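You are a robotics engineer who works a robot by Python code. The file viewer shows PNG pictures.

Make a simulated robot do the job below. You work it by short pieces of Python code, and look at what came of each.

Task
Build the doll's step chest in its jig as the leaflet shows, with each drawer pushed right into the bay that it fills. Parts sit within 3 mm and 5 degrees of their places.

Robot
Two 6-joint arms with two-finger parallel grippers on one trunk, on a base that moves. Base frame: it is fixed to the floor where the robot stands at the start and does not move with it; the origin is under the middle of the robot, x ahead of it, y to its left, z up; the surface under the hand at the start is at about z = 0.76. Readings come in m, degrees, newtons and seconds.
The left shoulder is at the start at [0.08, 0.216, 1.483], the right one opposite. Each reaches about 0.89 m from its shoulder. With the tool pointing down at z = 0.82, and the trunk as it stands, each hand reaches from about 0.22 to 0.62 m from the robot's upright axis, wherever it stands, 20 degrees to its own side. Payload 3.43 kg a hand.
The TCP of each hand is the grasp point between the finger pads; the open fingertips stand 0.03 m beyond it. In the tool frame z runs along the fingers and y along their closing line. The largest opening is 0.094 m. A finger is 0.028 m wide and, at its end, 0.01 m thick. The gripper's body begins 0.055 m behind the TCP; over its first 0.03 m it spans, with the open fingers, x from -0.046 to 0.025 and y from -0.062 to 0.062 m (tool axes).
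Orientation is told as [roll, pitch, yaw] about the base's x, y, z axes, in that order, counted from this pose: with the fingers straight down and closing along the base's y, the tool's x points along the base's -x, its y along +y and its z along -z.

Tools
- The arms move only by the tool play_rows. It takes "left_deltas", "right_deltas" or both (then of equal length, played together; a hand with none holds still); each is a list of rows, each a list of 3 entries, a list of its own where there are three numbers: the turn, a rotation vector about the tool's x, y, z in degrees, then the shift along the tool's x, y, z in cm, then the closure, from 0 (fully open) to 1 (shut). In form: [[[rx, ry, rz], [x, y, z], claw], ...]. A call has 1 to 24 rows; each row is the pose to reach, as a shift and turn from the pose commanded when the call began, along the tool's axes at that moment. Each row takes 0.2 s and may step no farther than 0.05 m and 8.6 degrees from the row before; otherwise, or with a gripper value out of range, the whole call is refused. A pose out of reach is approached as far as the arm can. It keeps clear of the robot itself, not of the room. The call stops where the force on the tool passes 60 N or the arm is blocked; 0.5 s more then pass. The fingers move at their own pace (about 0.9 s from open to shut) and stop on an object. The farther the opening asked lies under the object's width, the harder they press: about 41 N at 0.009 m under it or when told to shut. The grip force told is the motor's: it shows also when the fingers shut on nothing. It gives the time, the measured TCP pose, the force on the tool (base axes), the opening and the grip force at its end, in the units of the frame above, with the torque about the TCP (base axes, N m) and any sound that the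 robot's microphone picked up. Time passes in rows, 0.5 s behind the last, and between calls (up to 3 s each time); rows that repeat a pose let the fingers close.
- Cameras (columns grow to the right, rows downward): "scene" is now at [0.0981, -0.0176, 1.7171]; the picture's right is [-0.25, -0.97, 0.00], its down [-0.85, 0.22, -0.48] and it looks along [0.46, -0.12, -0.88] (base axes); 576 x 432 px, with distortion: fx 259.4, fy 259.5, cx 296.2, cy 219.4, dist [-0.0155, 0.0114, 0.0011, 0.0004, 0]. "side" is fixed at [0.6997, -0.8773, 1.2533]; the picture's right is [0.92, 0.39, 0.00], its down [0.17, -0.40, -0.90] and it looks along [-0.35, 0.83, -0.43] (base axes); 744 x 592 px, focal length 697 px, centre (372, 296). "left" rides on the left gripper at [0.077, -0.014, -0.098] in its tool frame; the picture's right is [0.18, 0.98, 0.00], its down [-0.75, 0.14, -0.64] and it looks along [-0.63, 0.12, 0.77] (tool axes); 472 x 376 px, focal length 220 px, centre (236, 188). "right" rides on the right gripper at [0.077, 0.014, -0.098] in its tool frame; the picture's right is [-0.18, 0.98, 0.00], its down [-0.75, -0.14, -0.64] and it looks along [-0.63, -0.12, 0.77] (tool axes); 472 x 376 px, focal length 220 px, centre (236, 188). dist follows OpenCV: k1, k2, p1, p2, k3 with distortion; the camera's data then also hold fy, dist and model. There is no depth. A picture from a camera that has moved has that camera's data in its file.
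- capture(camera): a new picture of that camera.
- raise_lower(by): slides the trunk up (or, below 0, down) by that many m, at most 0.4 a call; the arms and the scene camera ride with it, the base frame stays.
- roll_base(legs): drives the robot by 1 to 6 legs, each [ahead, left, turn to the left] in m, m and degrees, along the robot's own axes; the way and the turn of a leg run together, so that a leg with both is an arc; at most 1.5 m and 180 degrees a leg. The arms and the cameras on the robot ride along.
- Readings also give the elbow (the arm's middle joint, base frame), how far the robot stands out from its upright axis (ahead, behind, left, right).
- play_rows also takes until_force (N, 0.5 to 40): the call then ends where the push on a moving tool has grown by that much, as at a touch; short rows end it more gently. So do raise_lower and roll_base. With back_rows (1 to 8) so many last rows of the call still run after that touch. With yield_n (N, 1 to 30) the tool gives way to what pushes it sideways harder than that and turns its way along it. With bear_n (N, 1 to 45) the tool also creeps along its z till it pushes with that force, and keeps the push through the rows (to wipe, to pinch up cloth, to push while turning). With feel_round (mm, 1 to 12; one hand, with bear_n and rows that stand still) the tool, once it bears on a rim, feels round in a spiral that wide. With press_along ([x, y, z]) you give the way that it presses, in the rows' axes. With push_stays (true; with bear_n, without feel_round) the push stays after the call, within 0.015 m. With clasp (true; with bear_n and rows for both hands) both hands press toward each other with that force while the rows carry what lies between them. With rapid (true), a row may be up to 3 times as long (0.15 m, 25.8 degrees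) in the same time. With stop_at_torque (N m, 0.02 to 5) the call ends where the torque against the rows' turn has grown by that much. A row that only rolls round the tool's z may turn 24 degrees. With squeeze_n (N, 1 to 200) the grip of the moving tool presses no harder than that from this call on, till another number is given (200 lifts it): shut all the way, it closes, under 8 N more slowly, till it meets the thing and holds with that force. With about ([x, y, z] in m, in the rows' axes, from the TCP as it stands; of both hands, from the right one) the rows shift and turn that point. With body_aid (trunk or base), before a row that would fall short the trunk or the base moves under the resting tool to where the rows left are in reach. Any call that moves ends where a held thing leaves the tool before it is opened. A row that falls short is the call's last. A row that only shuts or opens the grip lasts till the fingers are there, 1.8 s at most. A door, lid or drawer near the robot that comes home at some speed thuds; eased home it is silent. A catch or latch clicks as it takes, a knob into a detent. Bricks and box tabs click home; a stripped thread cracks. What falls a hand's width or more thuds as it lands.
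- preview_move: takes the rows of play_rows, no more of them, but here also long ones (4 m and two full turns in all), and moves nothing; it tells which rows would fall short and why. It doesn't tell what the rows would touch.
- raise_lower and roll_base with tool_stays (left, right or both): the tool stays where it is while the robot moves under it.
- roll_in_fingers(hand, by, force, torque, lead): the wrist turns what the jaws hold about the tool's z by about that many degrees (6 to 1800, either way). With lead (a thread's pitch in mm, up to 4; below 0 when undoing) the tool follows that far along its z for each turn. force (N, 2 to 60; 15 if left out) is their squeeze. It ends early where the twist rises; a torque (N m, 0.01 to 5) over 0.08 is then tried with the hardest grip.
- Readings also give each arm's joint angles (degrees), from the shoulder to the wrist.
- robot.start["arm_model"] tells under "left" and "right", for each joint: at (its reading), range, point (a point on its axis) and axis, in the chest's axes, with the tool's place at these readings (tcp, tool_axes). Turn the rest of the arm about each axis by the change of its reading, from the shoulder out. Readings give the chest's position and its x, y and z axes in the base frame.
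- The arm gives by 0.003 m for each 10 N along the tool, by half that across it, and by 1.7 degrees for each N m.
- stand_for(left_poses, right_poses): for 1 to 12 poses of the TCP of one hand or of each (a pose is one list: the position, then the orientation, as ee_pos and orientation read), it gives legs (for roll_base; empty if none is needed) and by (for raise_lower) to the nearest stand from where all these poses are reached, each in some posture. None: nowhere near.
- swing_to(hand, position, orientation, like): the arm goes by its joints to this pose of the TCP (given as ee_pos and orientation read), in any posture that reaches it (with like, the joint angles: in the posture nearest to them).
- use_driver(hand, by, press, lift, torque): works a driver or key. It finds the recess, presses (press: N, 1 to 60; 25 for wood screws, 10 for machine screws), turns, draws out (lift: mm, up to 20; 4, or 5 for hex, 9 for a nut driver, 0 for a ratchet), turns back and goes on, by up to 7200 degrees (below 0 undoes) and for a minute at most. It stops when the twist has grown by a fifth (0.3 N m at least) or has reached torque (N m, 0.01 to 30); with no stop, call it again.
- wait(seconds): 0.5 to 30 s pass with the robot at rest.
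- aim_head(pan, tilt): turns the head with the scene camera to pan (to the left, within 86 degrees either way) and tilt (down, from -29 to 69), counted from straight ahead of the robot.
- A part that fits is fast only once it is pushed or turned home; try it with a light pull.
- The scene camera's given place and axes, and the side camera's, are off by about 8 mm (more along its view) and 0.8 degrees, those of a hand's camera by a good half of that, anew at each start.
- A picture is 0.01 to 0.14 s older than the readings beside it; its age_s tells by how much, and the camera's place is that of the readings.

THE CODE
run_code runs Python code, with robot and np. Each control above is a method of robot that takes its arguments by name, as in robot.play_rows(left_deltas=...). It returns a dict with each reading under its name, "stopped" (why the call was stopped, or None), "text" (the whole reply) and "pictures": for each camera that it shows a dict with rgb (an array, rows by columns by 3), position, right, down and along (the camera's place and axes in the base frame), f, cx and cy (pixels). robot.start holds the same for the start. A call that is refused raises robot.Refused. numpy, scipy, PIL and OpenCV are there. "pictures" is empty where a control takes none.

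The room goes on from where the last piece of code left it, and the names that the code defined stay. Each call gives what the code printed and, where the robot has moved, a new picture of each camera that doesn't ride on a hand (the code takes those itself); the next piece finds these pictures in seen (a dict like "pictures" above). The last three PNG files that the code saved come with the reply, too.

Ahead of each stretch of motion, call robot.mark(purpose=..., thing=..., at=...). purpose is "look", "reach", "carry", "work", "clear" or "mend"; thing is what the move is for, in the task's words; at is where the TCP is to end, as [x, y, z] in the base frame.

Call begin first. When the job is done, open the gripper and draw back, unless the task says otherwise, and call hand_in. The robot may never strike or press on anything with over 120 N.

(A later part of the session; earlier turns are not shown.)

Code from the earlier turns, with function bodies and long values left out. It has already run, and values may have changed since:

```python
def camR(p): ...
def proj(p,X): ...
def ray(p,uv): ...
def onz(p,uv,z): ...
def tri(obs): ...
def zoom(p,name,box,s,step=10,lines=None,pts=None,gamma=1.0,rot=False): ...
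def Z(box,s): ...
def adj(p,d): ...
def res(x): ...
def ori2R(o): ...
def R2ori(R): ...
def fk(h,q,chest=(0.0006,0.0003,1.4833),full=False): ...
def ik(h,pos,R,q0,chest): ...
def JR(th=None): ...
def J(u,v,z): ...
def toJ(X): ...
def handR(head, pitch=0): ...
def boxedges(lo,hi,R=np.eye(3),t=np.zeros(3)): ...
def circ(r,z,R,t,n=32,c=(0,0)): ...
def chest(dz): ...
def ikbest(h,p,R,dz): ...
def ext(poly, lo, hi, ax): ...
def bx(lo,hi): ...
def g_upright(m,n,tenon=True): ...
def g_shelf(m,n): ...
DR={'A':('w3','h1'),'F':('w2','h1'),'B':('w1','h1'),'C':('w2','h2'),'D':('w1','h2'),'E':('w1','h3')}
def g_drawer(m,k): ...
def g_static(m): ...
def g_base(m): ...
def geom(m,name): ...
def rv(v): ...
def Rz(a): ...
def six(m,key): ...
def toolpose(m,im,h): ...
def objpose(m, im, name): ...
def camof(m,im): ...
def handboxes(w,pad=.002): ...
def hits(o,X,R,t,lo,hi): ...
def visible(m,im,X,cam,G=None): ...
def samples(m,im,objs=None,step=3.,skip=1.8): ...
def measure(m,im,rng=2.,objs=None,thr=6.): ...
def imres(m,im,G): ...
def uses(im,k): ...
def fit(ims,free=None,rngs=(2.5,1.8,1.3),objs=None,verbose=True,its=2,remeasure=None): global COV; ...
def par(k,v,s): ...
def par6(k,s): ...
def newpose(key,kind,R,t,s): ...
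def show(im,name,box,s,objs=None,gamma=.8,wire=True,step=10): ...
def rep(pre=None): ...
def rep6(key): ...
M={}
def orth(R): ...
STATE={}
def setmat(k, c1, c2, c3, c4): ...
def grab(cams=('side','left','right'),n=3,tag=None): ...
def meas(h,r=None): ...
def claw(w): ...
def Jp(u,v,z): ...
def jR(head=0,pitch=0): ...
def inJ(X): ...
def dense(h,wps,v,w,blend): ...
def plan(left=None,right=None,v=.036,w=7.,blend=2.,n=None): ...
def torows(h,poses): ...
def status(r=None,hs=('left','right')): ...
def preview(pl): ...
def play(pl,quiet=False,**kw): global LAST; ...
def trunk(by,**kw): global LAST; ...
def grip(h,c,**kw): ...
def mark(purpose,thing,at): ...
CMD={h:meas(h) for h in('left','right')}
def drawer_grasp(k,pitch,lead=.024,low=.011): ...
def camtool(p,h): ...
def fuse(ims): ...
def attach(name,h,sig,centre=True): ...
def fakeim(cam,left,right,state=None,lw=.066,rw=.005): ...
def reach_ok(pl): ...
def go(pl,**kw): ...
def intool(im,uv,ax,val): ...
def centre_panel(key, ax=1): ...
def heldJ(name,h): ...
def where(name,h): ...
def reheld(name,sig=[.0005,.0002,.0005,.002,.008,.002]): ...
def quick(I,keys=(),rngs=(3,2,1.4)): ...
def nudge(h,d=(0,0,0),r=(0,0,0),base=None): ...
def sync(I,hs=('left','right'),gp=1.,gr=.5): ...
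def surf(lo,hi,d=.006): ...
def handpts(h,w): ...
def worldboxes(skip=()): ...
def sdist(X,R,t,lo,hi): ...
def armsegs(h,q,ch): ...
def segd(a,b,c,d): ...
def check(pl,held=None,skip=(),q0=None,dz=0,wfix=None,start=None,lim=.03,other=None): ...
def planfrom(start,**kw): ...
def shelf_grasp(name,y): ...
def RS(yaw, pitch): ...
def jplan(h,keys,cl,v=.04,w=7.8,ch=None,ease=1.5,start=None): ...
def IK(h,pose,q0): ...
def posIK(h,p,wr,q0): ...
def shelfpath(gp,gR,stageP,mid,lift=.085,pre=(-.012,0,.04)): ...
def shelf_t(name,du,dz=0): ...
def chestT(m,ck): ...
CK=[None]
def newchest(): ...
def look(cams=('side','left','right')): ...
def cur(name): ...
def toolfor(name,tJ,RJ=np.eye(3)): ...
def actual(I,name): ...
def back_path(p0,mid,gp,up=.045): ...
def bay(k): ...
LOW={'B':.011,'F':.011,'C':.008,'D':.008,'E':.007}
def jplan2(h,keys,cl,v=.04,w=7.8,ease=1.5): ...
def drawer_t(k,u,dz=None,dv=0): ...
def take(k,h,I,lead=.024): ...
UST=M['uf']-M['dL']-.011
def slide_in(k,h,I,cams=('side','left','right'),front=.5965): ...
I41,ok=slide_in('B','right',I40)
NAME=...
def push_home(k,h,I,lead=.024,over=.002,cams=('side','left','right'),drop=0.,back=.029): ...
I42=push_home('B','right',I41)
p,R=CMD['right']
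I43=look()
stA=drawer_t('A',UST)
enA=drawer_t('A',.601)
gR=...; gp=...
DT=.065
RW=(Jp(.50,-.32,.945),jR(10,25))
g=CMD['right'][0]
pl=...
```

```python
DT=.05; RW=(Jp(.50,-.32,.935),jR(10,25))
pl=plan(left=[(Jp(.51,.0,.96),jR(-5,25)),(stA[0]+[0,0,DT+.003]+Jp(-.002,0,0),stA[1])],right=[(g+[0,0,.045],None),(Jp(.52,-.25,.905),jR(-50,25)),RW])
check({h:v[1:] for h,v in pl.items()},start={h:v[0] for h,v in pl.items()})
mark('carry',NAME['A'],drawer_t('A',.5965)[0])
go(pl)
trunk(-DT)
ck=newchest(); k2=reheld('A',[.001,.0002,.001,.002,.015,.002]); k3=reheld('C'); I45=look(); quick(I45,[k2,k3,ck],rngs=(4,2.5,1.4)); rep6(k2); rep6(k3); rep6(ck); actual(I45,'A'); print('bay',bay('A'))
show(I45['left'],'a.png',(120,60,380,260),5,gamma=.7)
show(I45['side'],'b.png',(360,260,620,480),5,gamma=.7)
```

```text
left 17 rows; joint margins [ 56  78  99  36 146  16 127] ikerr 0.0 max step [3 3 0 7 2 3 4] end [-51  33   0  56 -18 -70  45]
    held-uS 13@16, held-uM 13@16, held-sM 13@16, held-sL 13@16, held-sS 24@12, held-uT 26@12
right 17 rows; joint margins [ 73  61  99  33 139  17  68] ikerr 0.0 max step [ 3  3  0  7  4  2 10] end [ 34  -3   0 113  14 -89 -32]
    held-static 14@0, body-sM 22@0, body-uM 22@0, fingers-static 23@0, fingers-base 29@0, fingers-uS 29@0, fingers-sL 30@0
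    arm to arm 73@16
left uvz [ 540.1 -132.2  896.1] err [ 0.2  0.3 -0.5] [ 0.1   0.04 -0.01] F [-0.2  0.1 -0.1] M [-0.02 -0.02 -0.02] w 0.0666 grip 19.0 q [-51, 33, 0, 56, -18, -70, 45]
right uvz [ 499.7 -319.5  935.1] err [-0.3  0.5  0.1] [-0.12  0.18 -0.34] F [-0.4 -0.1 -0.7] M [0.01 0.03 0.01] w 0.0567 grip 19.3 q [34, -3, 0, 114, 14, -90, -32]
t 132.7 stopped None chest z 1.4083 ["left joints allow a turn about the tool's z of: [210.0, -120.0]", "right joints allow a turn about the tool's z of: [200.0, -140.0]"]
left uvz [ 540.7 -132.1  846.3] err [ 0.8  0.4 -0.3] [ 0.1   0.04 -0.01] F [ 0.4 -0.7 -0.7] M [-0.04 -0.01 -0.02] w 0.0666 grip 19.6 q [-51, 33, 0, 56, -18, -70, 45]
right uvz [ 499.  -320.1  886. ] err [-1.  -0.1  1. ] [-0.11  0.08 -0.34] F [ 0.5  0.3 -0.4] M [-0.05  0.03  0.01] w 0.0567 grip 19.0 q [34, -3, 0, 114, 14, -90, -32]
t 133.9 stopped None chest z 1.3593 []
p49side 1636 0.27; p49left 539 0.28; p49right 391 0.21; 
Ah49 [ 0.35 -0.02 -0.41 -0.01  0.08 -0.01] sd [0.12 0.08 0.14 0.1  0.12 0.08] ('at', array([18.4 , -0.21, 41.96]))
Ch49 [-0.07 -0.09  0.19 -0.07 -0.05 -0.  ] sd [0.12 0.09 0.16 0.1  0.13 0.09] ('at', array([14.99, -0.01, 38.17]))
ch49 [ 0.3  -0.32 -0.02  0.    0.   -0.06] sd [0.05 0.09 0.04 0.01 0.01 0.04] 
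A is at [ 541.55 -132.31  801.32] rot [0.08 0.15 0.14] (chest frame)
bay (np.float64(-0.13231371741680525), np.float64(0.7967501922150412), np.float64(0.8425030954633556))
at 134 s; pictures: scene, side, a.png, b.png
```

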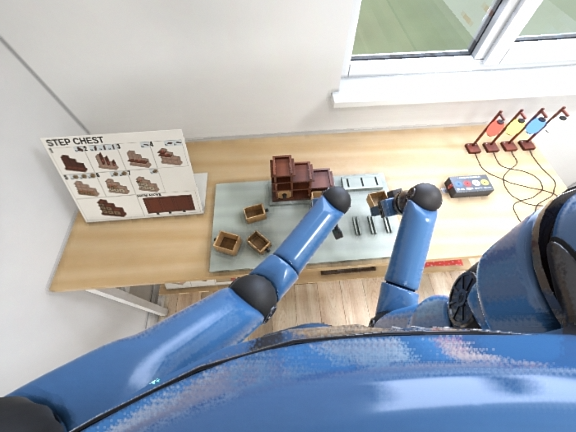

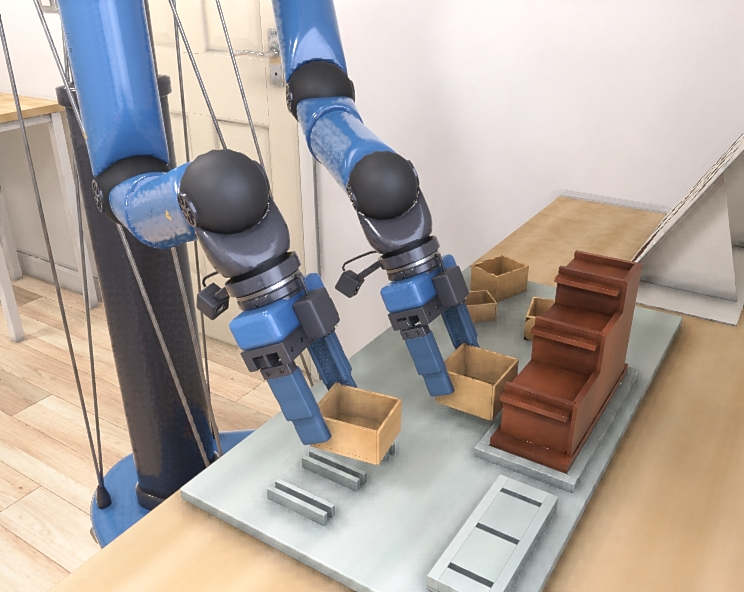

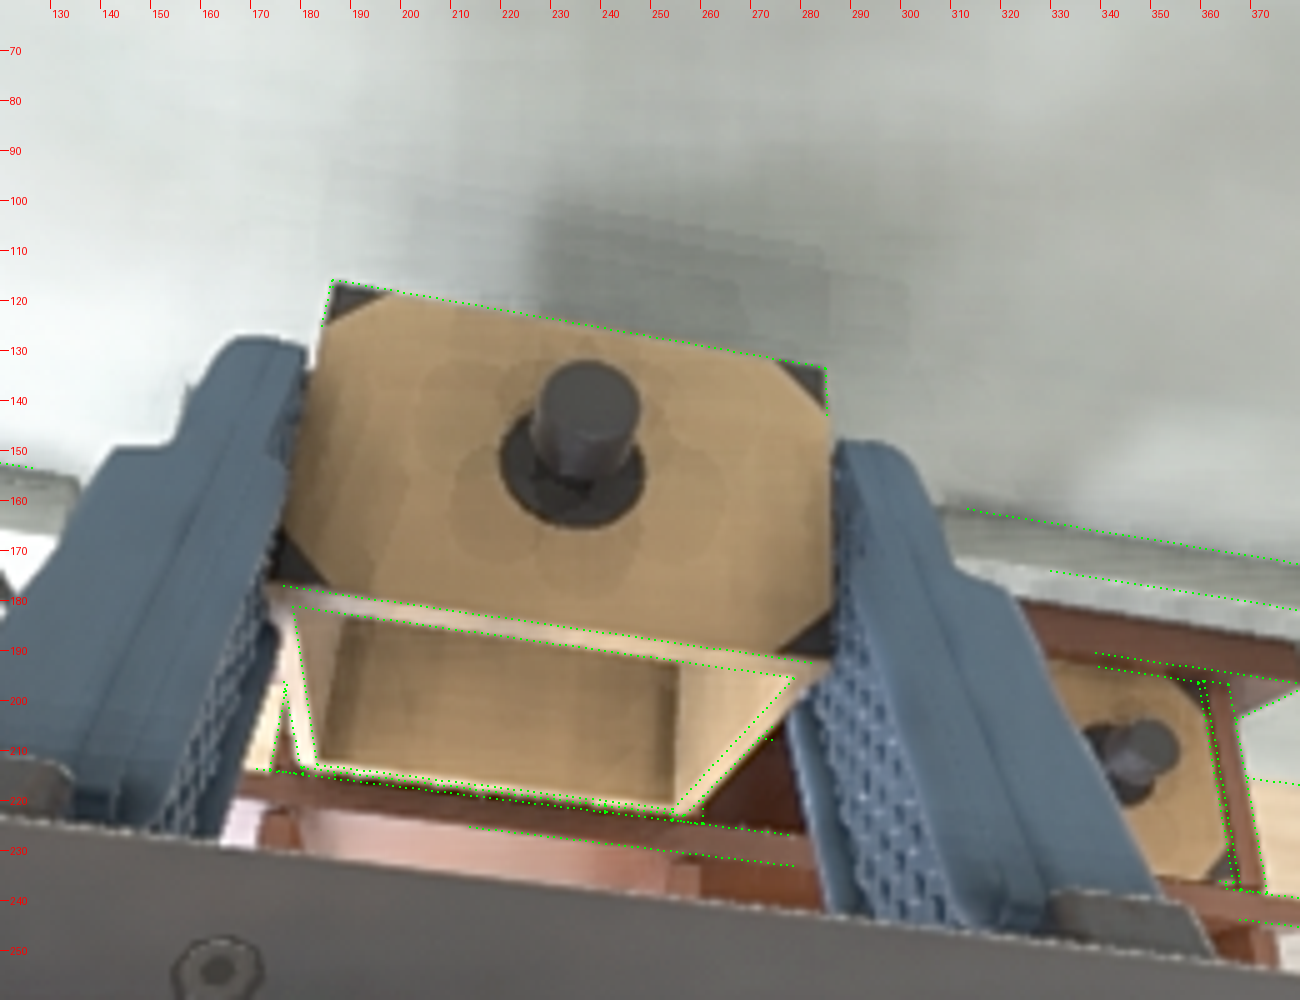

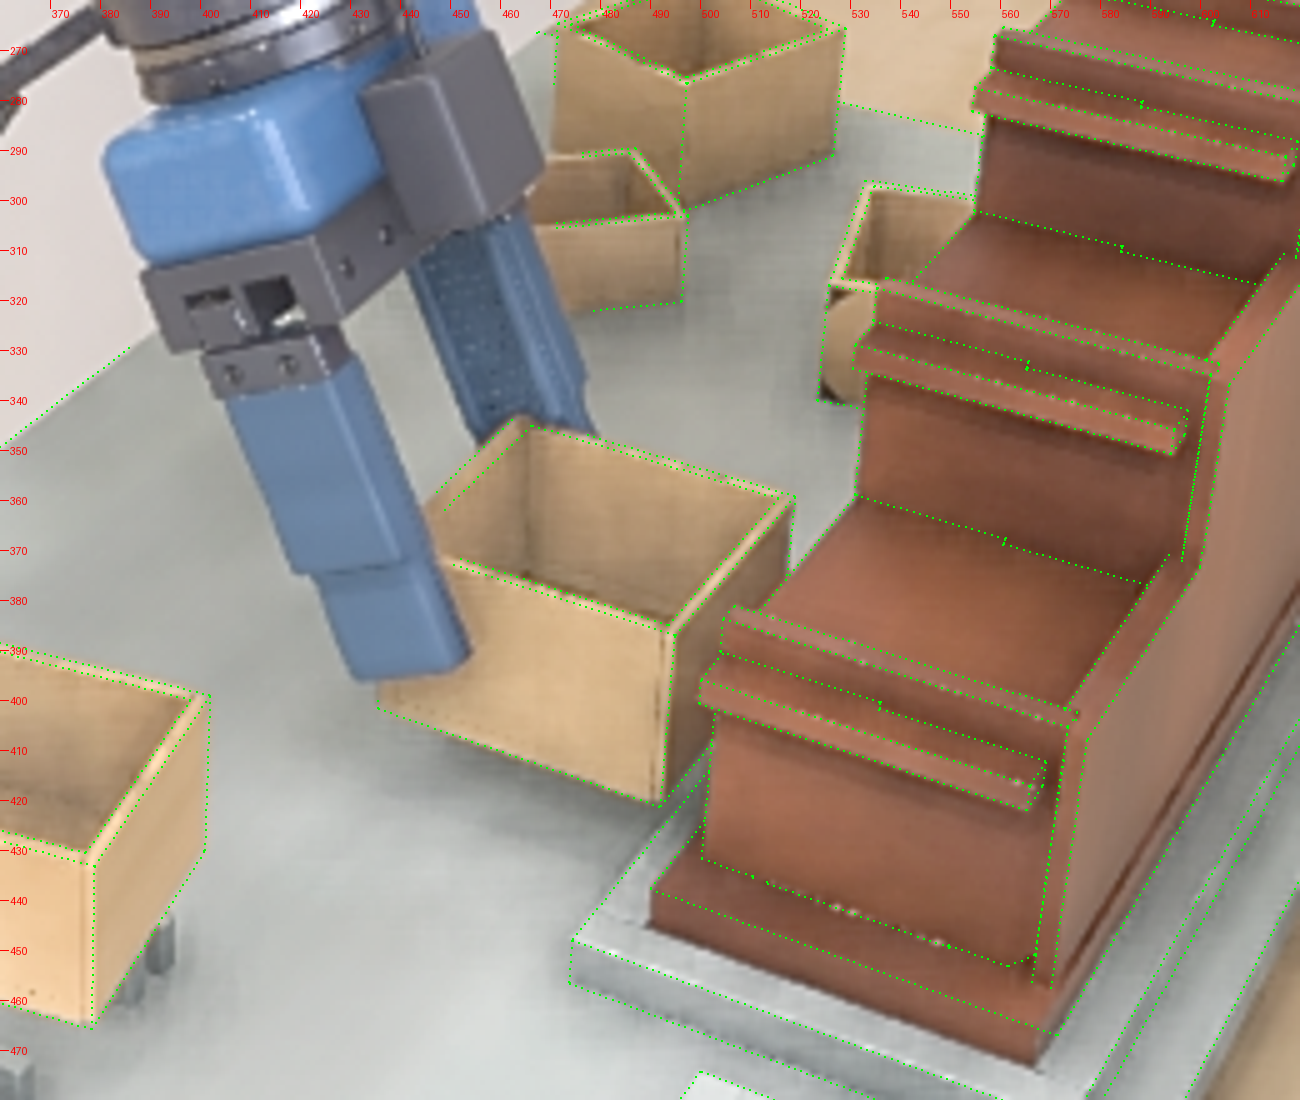

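```python
mark('work',NAME['A'],drawer_t('A',.5965)[0])
I46,ok=slide_in('A','left',I45)
show(I46['side'],'b.png',(400,260,620,480),5,gamma=.7)
```

```text
left sync [ 0.26 -0.03  0.48] [0.07 0.07 0.07]
left uvz [ 560.7 -132.6  841.6] err [ 0.3 -0.2 -1.8] [0.11 0.11 0.06] F [ 0.8 -0.9 -0.1] M [0.02 0.01 0.  ] w 0.0666 grip 19.5 q [-50, 37, 0, 49, -18, -66, 44]
t 135.4 stopped None chest z 1.3593 ["left joints allow a turn about the tool's z of: [210.0, -120.0]"]
p50side 1547 0.26; p50left 577 0.26; p50right 346 0.21; 
ch50 [ 0.3  -0.35 -0.02 -0.    0.   -0.03] sd [0.05 0.09 0.04 0.01 0.01 0.04] 
A is at [ 561.61 -132.6   796.68] rot [ 0.1  -0.    0.14] (chest frame)
left sync [-0.09 -0.44 -0.94] [0.09 0.12 0.14]
left uvz [ 596.  -132.5  843.2] err [ 0.9  0.1 -0.1] [ 0.11 -0.01  0.05] F [ 1.1 -0.3 -0.6] M [ 0.01 -0.01  0.  ] w 0.0666 grip 19.6 q [-48, 45, 0, 33, -18, -59, 45]
t 137.3 stopped None chest z 1.3593 ["left joints allow a turn about the tool's z of: [210.0, -120.0]"]
p51side 1471 0.27; p51left 855 0.3; p51right 378 0.24; 
ch51 [ 0.27 -0.28 -0.01 -0.    0.01 -0.01] sd [0.05 0.08 0.04 0.01 0.01 0.04] 
A is at [ 597.13 -132.1   798.41] rot [0.07 0.07 0.06] (chest frame)
at 137 s; pictures: scene, side, b.png
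```

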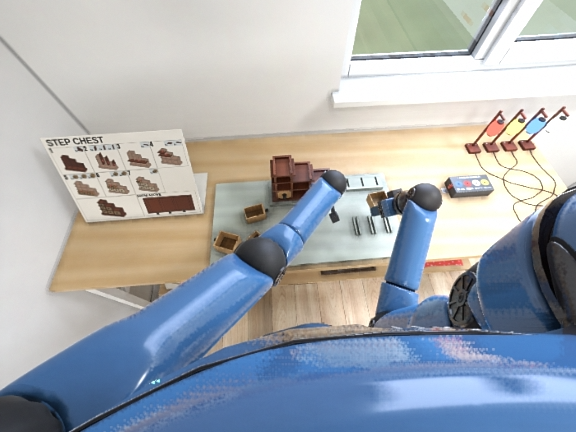

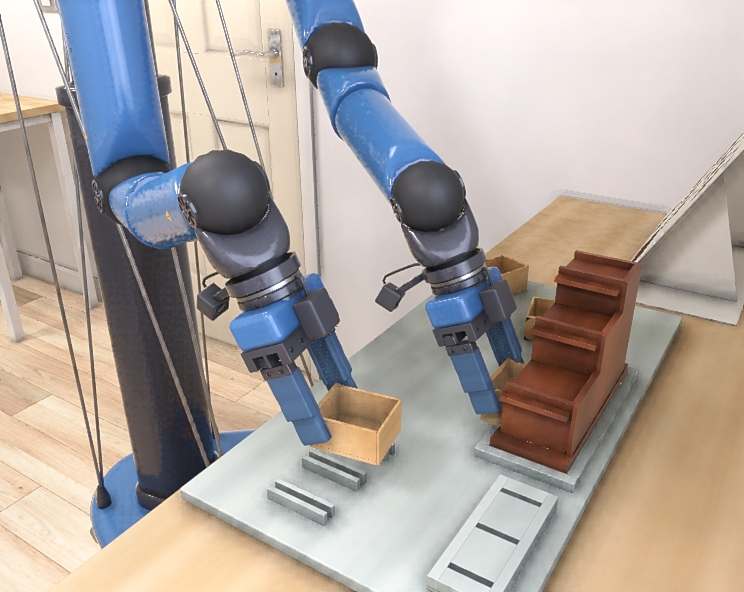

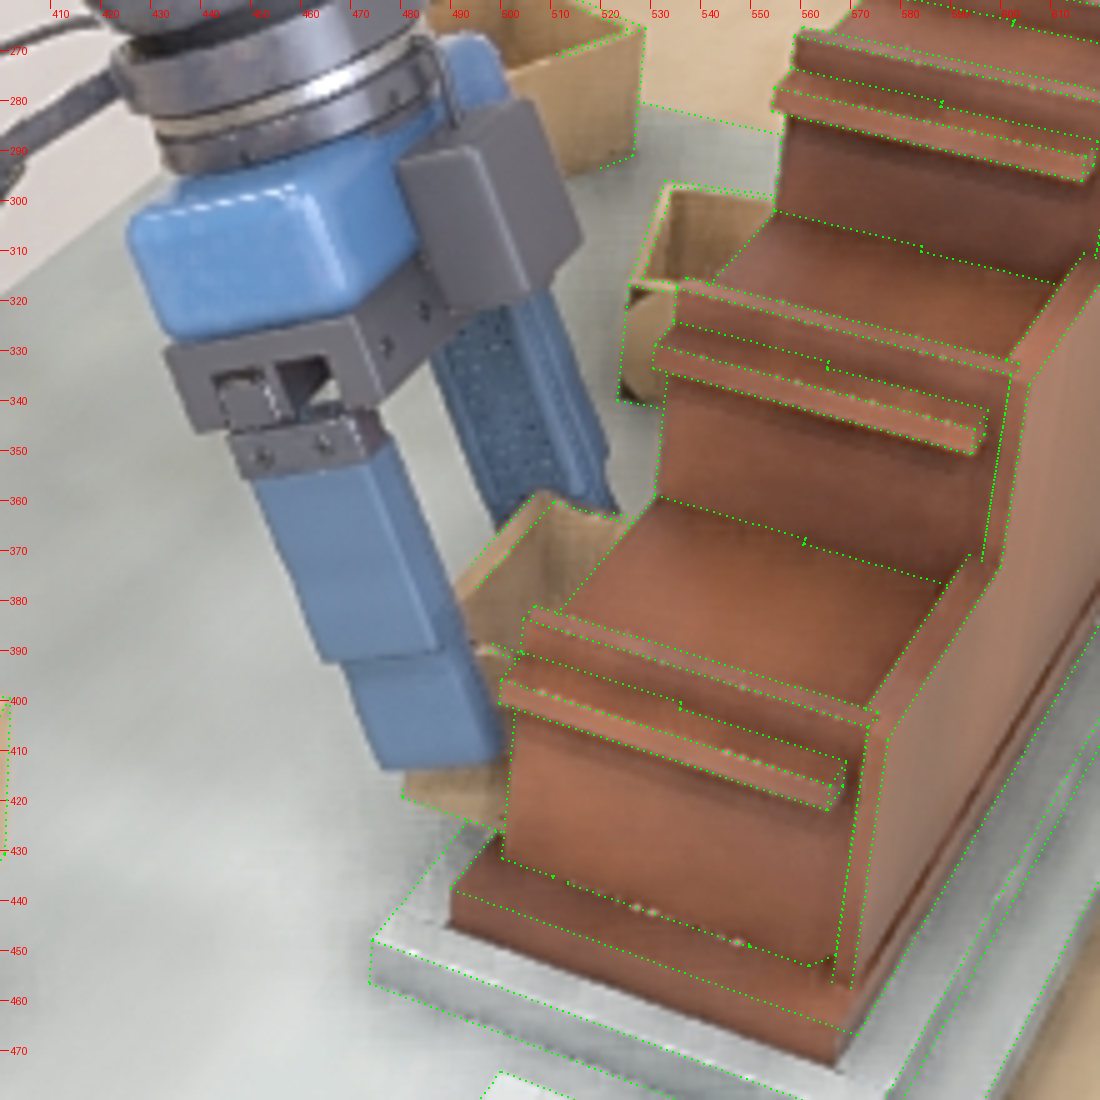

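```python
I47=push_home('A','left',I46,lead=.0252,over=.0025)
show(I47['side'],'b.png',(400,260,620,480),5,gamma=.7)
gp,gR=drawer_grasp('F',25,low=LOW['F']); p,R=CMD['left']
pl=plan(left=[(p+Jp(-.04,0,.003),None,claw(.021)),(Jp(.52,-.02,.872),jR(-30,25),claw(.04)),(gp+[0,0,.05],gR,claw(.076))])
check(pl); preview(pl)
```

```text
left sync [0.72 0.28 0.86] [0.07 0.08 0.09]
A is at [ 597.13 -132.1   798.41] rot [0.07 0.07 0.06] (chest frame)
left uvz [ 599.9 -131.6  843.2] err [-2.3  1.  -0.7] [-0.18  0.07 -0.3 ] F [-1.1  0.5 -0.3] M [ 0.02  0.02 -0.02] w 0.0215 grip 0.1 q [-47, 46, 0, 31, -18, -58, 44]
t 144.4 stopped stopped in row 7 (left hand): the force on the tool changed by as much as was asked; the commanded pose now lies on the row's line, as far along as the tool got chest z 1.3593 ["left joints allow a turn about the tool's z of: [210.0, -120.0]", "stopped in row 7 (left hand): the force on the tool changed by as much as was asked; the commanded pose now lies on the row's line, as far along as the tool got"]
p52side 1418 0.27; p52left 901 0.35; p52right 397 0.21; 
ch52 [ 0.31 -0.2  -0.03 -0.01  0.01  0.04] sd [0.05 0.08 0.04 0.01 0.01 0.03] 
A is at [ 624.38 -132.24  797.04] rot [0.01 0.34 0.  ] (chest frame)
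left 20 rows; joint margins [ 59  78  99  34 138   2  57] ikerr 0.0 max step [ 4  7  0 12  4  5 10] end [   1   19    0   82   23 -113 -115]
    fingers-A 2@1, fingers-sL 11@0, fingers-uM 13@0, fingers-uS 14@0, fingers-F 18@17, fingers-base 22@0, body-uM 23@0, body-sM 26@0, fingers-static 27@0, fingers-D 28@13, fingers-sM 30@0
    arm to arm 86@0
rows 20 every row is in reach
at 144 s; pictures: scene, side, b.png
```

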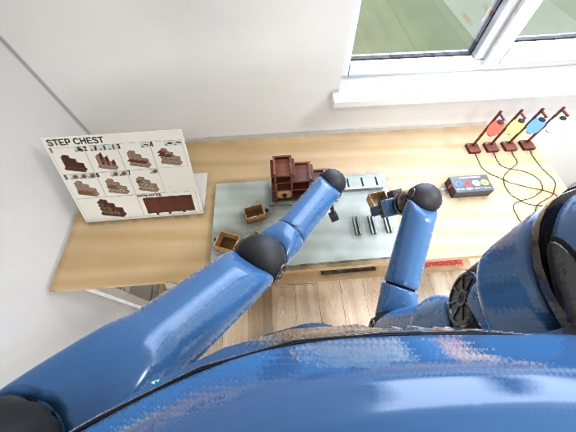

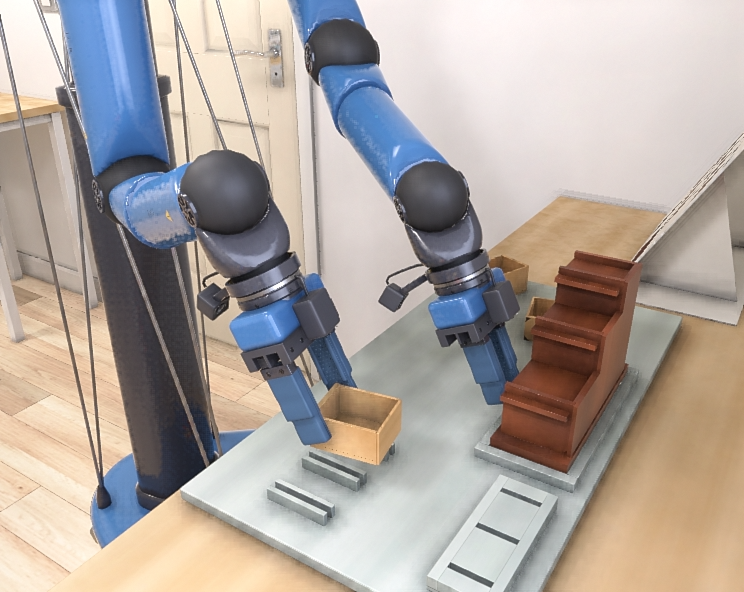

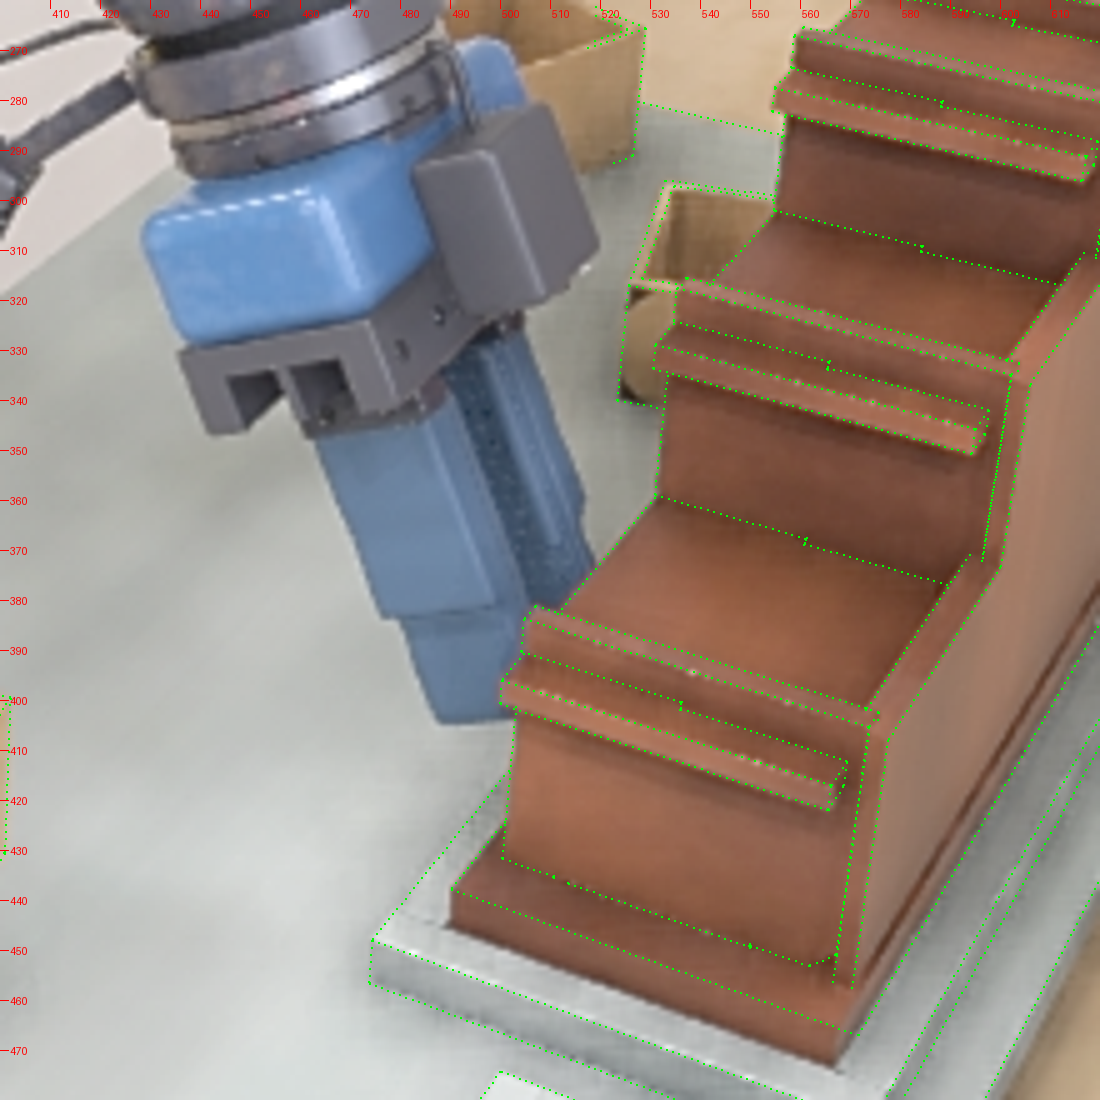

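```python
pl=plan(left=[(p+Jp(-.05,0,.004),None,claw(.021)),(Jp(.515,-.02,.872),jR(-30,25),claw(.04)),(gp+[0,0,.05],gR,claw(.076))],blend=1.6)
check(pl)
mark('reach',NAME['F'],gp)
go(pl)
I48=look(); quick(I48,['F0','A2']); rep6('F0'); actual(I48,'A')
show(I48['left'],'a.png',(100,0,400,240),4,gamma=.8)
I49=take('F','left',I48)
stage=drawer_t('F',UST); g=CMD['left'][0]
pl=plan(left=[(g+[0,0,.05],None),(Jp(.50,.06,.875),jR(-45,25)),(stage[0]+Jp(-.018,.012,.02),stage[1]),stage]); check({'left':pl['left'][1:]},start={'left':pl['left'][0]}); preview(pl)
```

```text
left 19 rows; joint margins [ 58  77  99  36 138   2  57] ikerr 0.0 max step [ 4  7  0 14  5  6 11] end [   1   19    0   82   23 -113 -115]
    fingers-A 3@0, fingers-sL 13@0, fingers-uM 13@0, fingers-uS 14@0, fingers-F 18@17, fingers-base 23@0, body-uM 24@0, body-sM 27@0, fingers-static 27@0, fingers-D 28@13
    arm to arm 83@1
left uvz [475.8 227.  870.7] err [ 0.1 -0.8  1. ] [-0.13 -0.34  0.18] F [ 0.  -1.3 -0.3] M [ 0.01 -0.03  0.03] w 0.0756 grip 0.0 q [0, 19, 0, 83, 23, -113, -114]
t 148.7 stopped None chest z 1.3593 ["left joints allow a turn about the tool's z of: [50.0, -280.0]"]
p53side 1596 0.28; p53left 803 0.37; p53right 577 0.22; 
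F0 [-1.76  2.72  0.01  0.   -0.   -0.13] sd [0.13 0.15 0.09 0.01 0.01 0.17] ('at', array([475.3 , 226.08,   0.01]))
A is at [ 624.48 -132.16  796.97] rot [ 0.03  0.02 -0.02] (chest frame)
left sync [-1.09 -1.46  0.08] [-0.08 -0.37  0.06]
left 5 rows; joint margins [107  85  99  65 141   2  54] ikerr 0.0 max step [0 0 0 3 0 3 1] end [   0   19    0   73   22 -105 -118]
    fingers-F 5@4, fingers-static 12@4, fingers-table 25@4
    arm to arm 291@4
left uvz [475.1 228.1 820.5] err [-0.7  0.8  0.8] [-0.07 -0.17  0.25] F [-0.9 -0.3  1.7] M [0.03 0.02 0.02] w 0.0566 grip 20.4 q [0, 19, 0, 74, 22, -105, -118]
t 151.6 stopped None chest z 1.3593 ["left joints allow a turn about the tool's z of: [50.0, -290.0]"]
p54side 1574 0.29; p54left 545 0.34; 
Fh54 [ 0.21 -0.   -0.43  0.    0.54 -0.01] sd [0.17 0.09 0.19 0.11 0.16 0.09] ('at', array([18.04, -0.  , 41.03]))
left 20 rows; joint margins [ 62  75  99  50 138   4  57] ikerr 0.0 max step [ 3  3  0  6  4  3 10] end [-45  25   0  69 -15 -73  37]
    held-base 6@19, held-uT 11@19, held-sL 11@19, held-uM 11@19, held-static 12@19, held-A 14@19, held-B 14@19, held-E 19@1, held-D 20@8
    arm to arm 144@19
rows 21 every row is in reach
at 152 s; pictures: scene, side, a.png
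```

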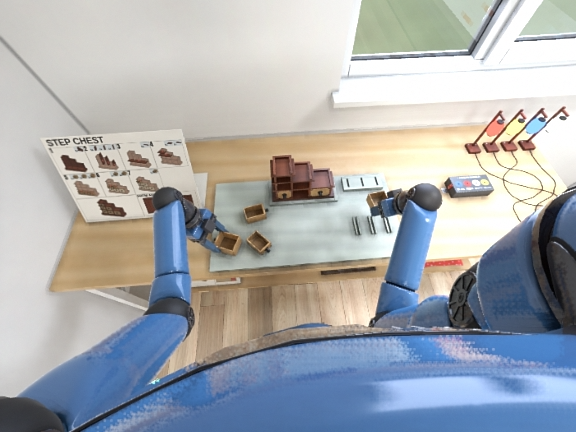

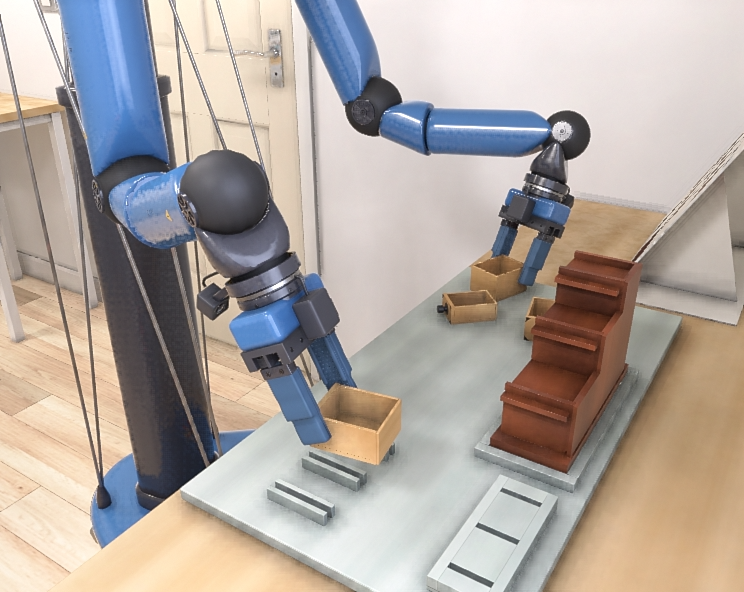

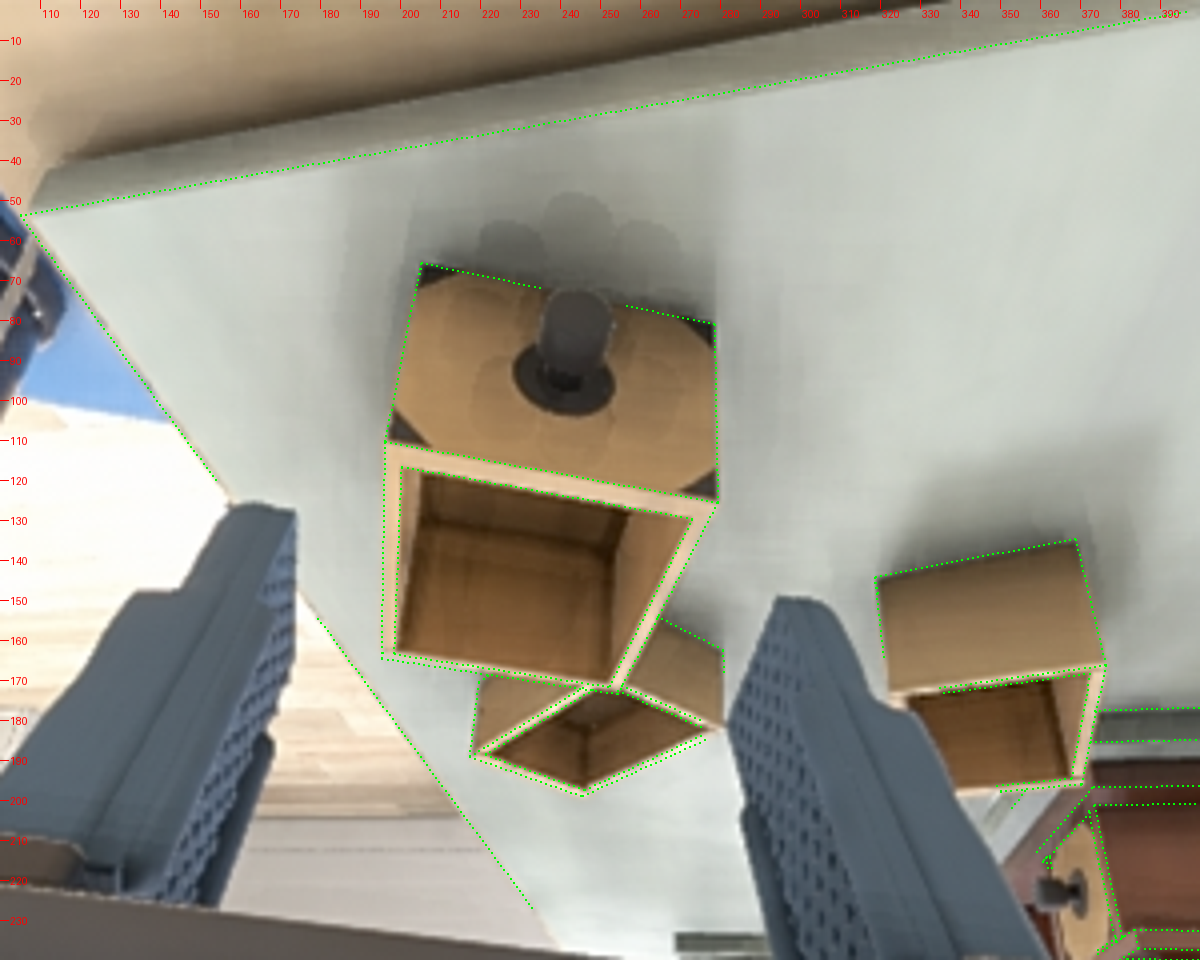

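```python
mark('carry',NAME['F'],drawer_t('F',.5965)[0])
go(pl)
ck=newchest(); k2=reheld('F'); I50=look(); quick(I50,[k2,ck]); rep6(k2); rep6(ck); R,t=actual(I50,'F'); print('bay',bay('F'))
show(I50['left'],'a.png',(120,60,380,260),5,gamma=.7)
if abs(t[1]-bay('F')[0])<.003 and abs(t[2]-.7976)<.003:
    mark('work',NAME['F'],drawer_t('F',.5965)[0])
    I51,ok=slide_in('F','left',I50)
    show(I51['side'],'b.png',(400,240,620,460),5,gamma=.7)
```

```text
left uvz [542.9 -61.6 842.2] err [ 0.3  2.  -0.2] [ 0.09 -0.07  0.11] F [-0.1 -0.1 -0.6] M [0.01 0.02 0.02] w 0.0568 grip 19.4 q [-45, 24, 0, 69, -15, -73, 37]
t 156.2 stopped None chest z 1.3593 ["left joints allow a turn about the tool's z of: [210.0, -130.0]"]
p55side 1481 0.26; p55left 647 0.31; p55right 580 0.23; 
Fh55 [ 0.32 -0.1  -0.21 -0.01 -0.05  0.01] sd [0.12 0.09 0.13 0.1  0.13 0.09] ('at', array([18.36, -0.11, 40.82]))
ch55 [ 0.33 -0.26 -0.02 -0.01  0.01 -0.02] sd [0.05 0.09 0.04 0.01 0.01 0.04] 
F is at [544.15 -62.42 796.55] rot [ 0.11 -0.08  0.1 ] (chest frame)
bay (np.float64(-0.06327984281389253), np.float64(0.7967501922150412), np.float64(0.8425030954633556))
left sync [ 0.79  0.95 -1.11] [ 0.09 -0.03  0.05]
left uvz [561.1 -63.8 843.2] err [-0.1 -0.4  0.8] [ 0.11 -0.12  0.16] F [ 0.3  0.7 -0.2] M [0.   0.04 0.04] w 0.0568 grip 19.9 q [-44, 27, 0, 65, -15, -71, 36]
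t 157.7 stopped None chest z 1.3593 ["left joints allow a turn about the tool's z of: [200.0, -130.0]"]
p56side 1461 0.27; p56left 684 0.37; p56right 550 0.24; 
ch56 [ 0.36 -0.38  0.   -0.01  0.01 -0.02] sd [0.05 0.08 0.04 0.01 0.01 0.04] 
F is at [561.51 -64.09 798.42] rot [ 0.06 -0.26  0.1 ] (chest frame)
left sync [-0.27 -0.97  0.71] [ 0.05 -0.17  0.11]
left uvz [594.7 -63.1 842.3] err [-1.4  0.4  0.1] [0.2  0.19 0.1 ] F [ 0.3 -0.7  0. ] M [-0.    0.02  0.03] w 0.0568 grip 19.5 q [-42, 34, 0, 54, -14, -67, 35]
t 159.5 stopped None chest z 1.3593 ["left joints allow a turn about the tool's z of: [200.0, -130.0]"]
p57side 1412 0.27; p57left 886 0.33; p57right 503 0.23; 
ch57 [ 0.31 -0.38 -0.01 -0.01  0.01 -0.01] sd [0.05 0.07 0.03 0.01 0.01 0.04] 
F is at [595.95 -62.95 798.13] rot [0.17 0.28 0.02] (chest frame)
at 159 s; pictures: scene, side, a.png, b.png
```

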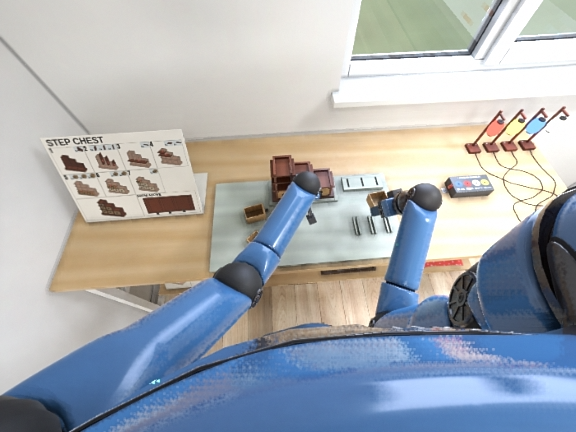

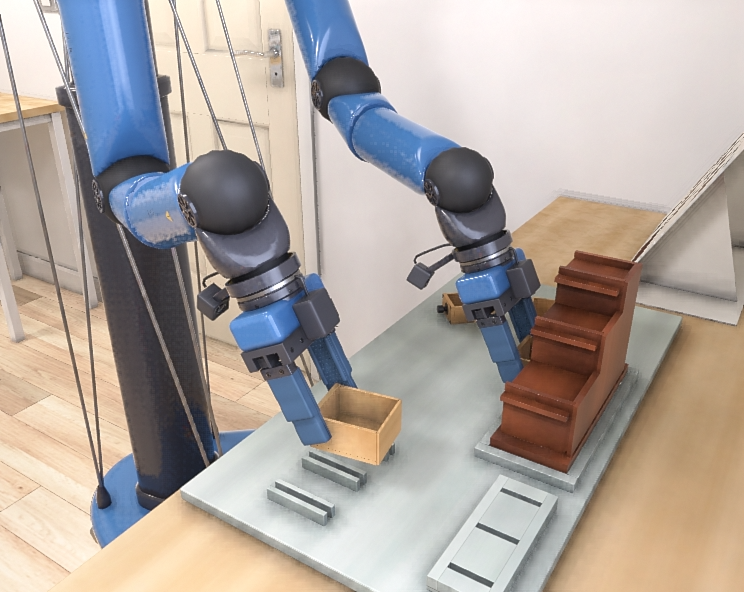

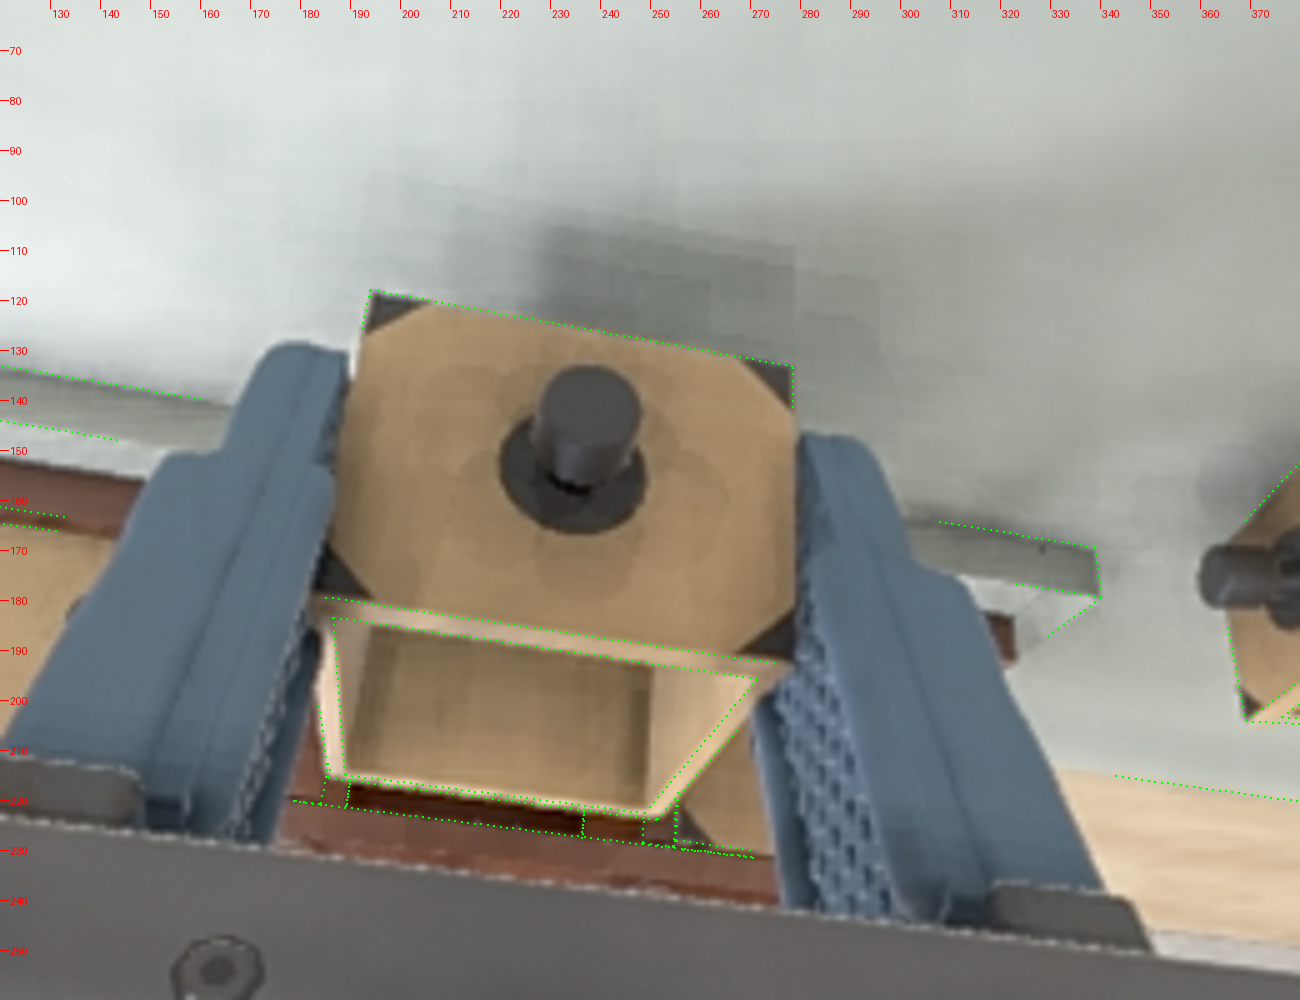

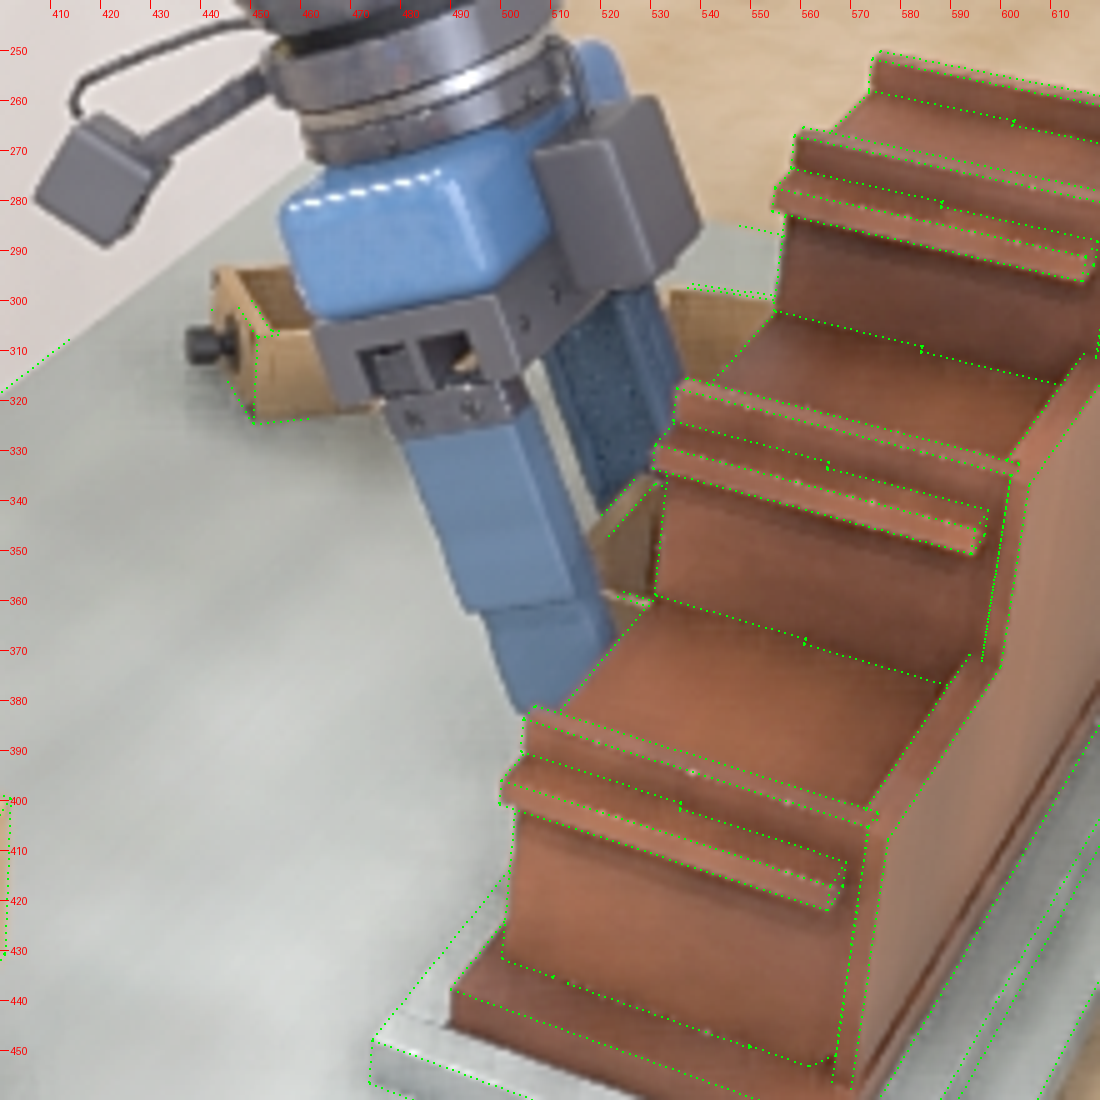

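```python
I52=push_home('F','left',I51,lead=.0252,over=.0025)
gp,gR=drawer_grasp('E',25,low=LOW['E']); p,R=CMD['left']
pl=plan(left=[(p+Jp(-.05,0,.004),None,claw(.021)),(gp+[0,0,.045],gR,claw(.066))],blend=1.6)
check(pl); preview(pl)
```

```text
left sync [-0.43  0.25  0.59] [0.17 0.22 0.06]
F is at [595.95 -62.95 798.13] rot [0.17 0.28 0.02] (chest frame)
left uvz [598.9 -63.8 842.8] err [-3.2 -0.   0.2] [ 0.24  0.22 -0.07] F [-2.   1.2  0.7] M [-0.02  0.02  0.02] w 0.0212 grip 0.0 q [-41, 35, 0, 52, -14, -66, 35]
t 165.5 stopped stopped in row 7 (left hand): the force on the tool changed by as much as was asked; the commanded pose now lies on the row's line, as far along as the tool got chest z 1.3593 ["left joints allow a turn about the tool's z of: [200.0, -130.0]", "stopped in row 7 (left hand): the force on the tool changed by as much as was asked; the commanded pose now lies on the row's line, as far along as the tool got"]
p58side 1402 0.27; p58left 942 0.33; p58right 509 0.21; 
ch58 [ 0.33 -0.4   0.01 -0.    0.01 -0.02] sd [0.05 0.07 0.03 0.01 0.01 0.04] 
F is at [624.21 -63.06 797.09] rot [ 0.    0.23 -0.09] (chest frame)
left 10 rows; joint margins [ 63  72  99  49 140  18 100] ikerr 0.0 max step [1 5 0 9 2 4 6] end [-43   6   0  98 -24 -97  72]
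    fingers-F 3@0, fingers-uM 9@0, fingers-uT 9@0, fingers-sL 13@0, body-sS 15@0, fingers-A 16@0, fingers-B 16@0, body-uT 16@0, fingers-E 20@6, body-uM 21@0, fingers-base 22@0, body-sM 26@0, fingers-static 27@0
    arm to arm 146@1
rows 10 every row is in reach
at 166 s; pictures: scene, side
```

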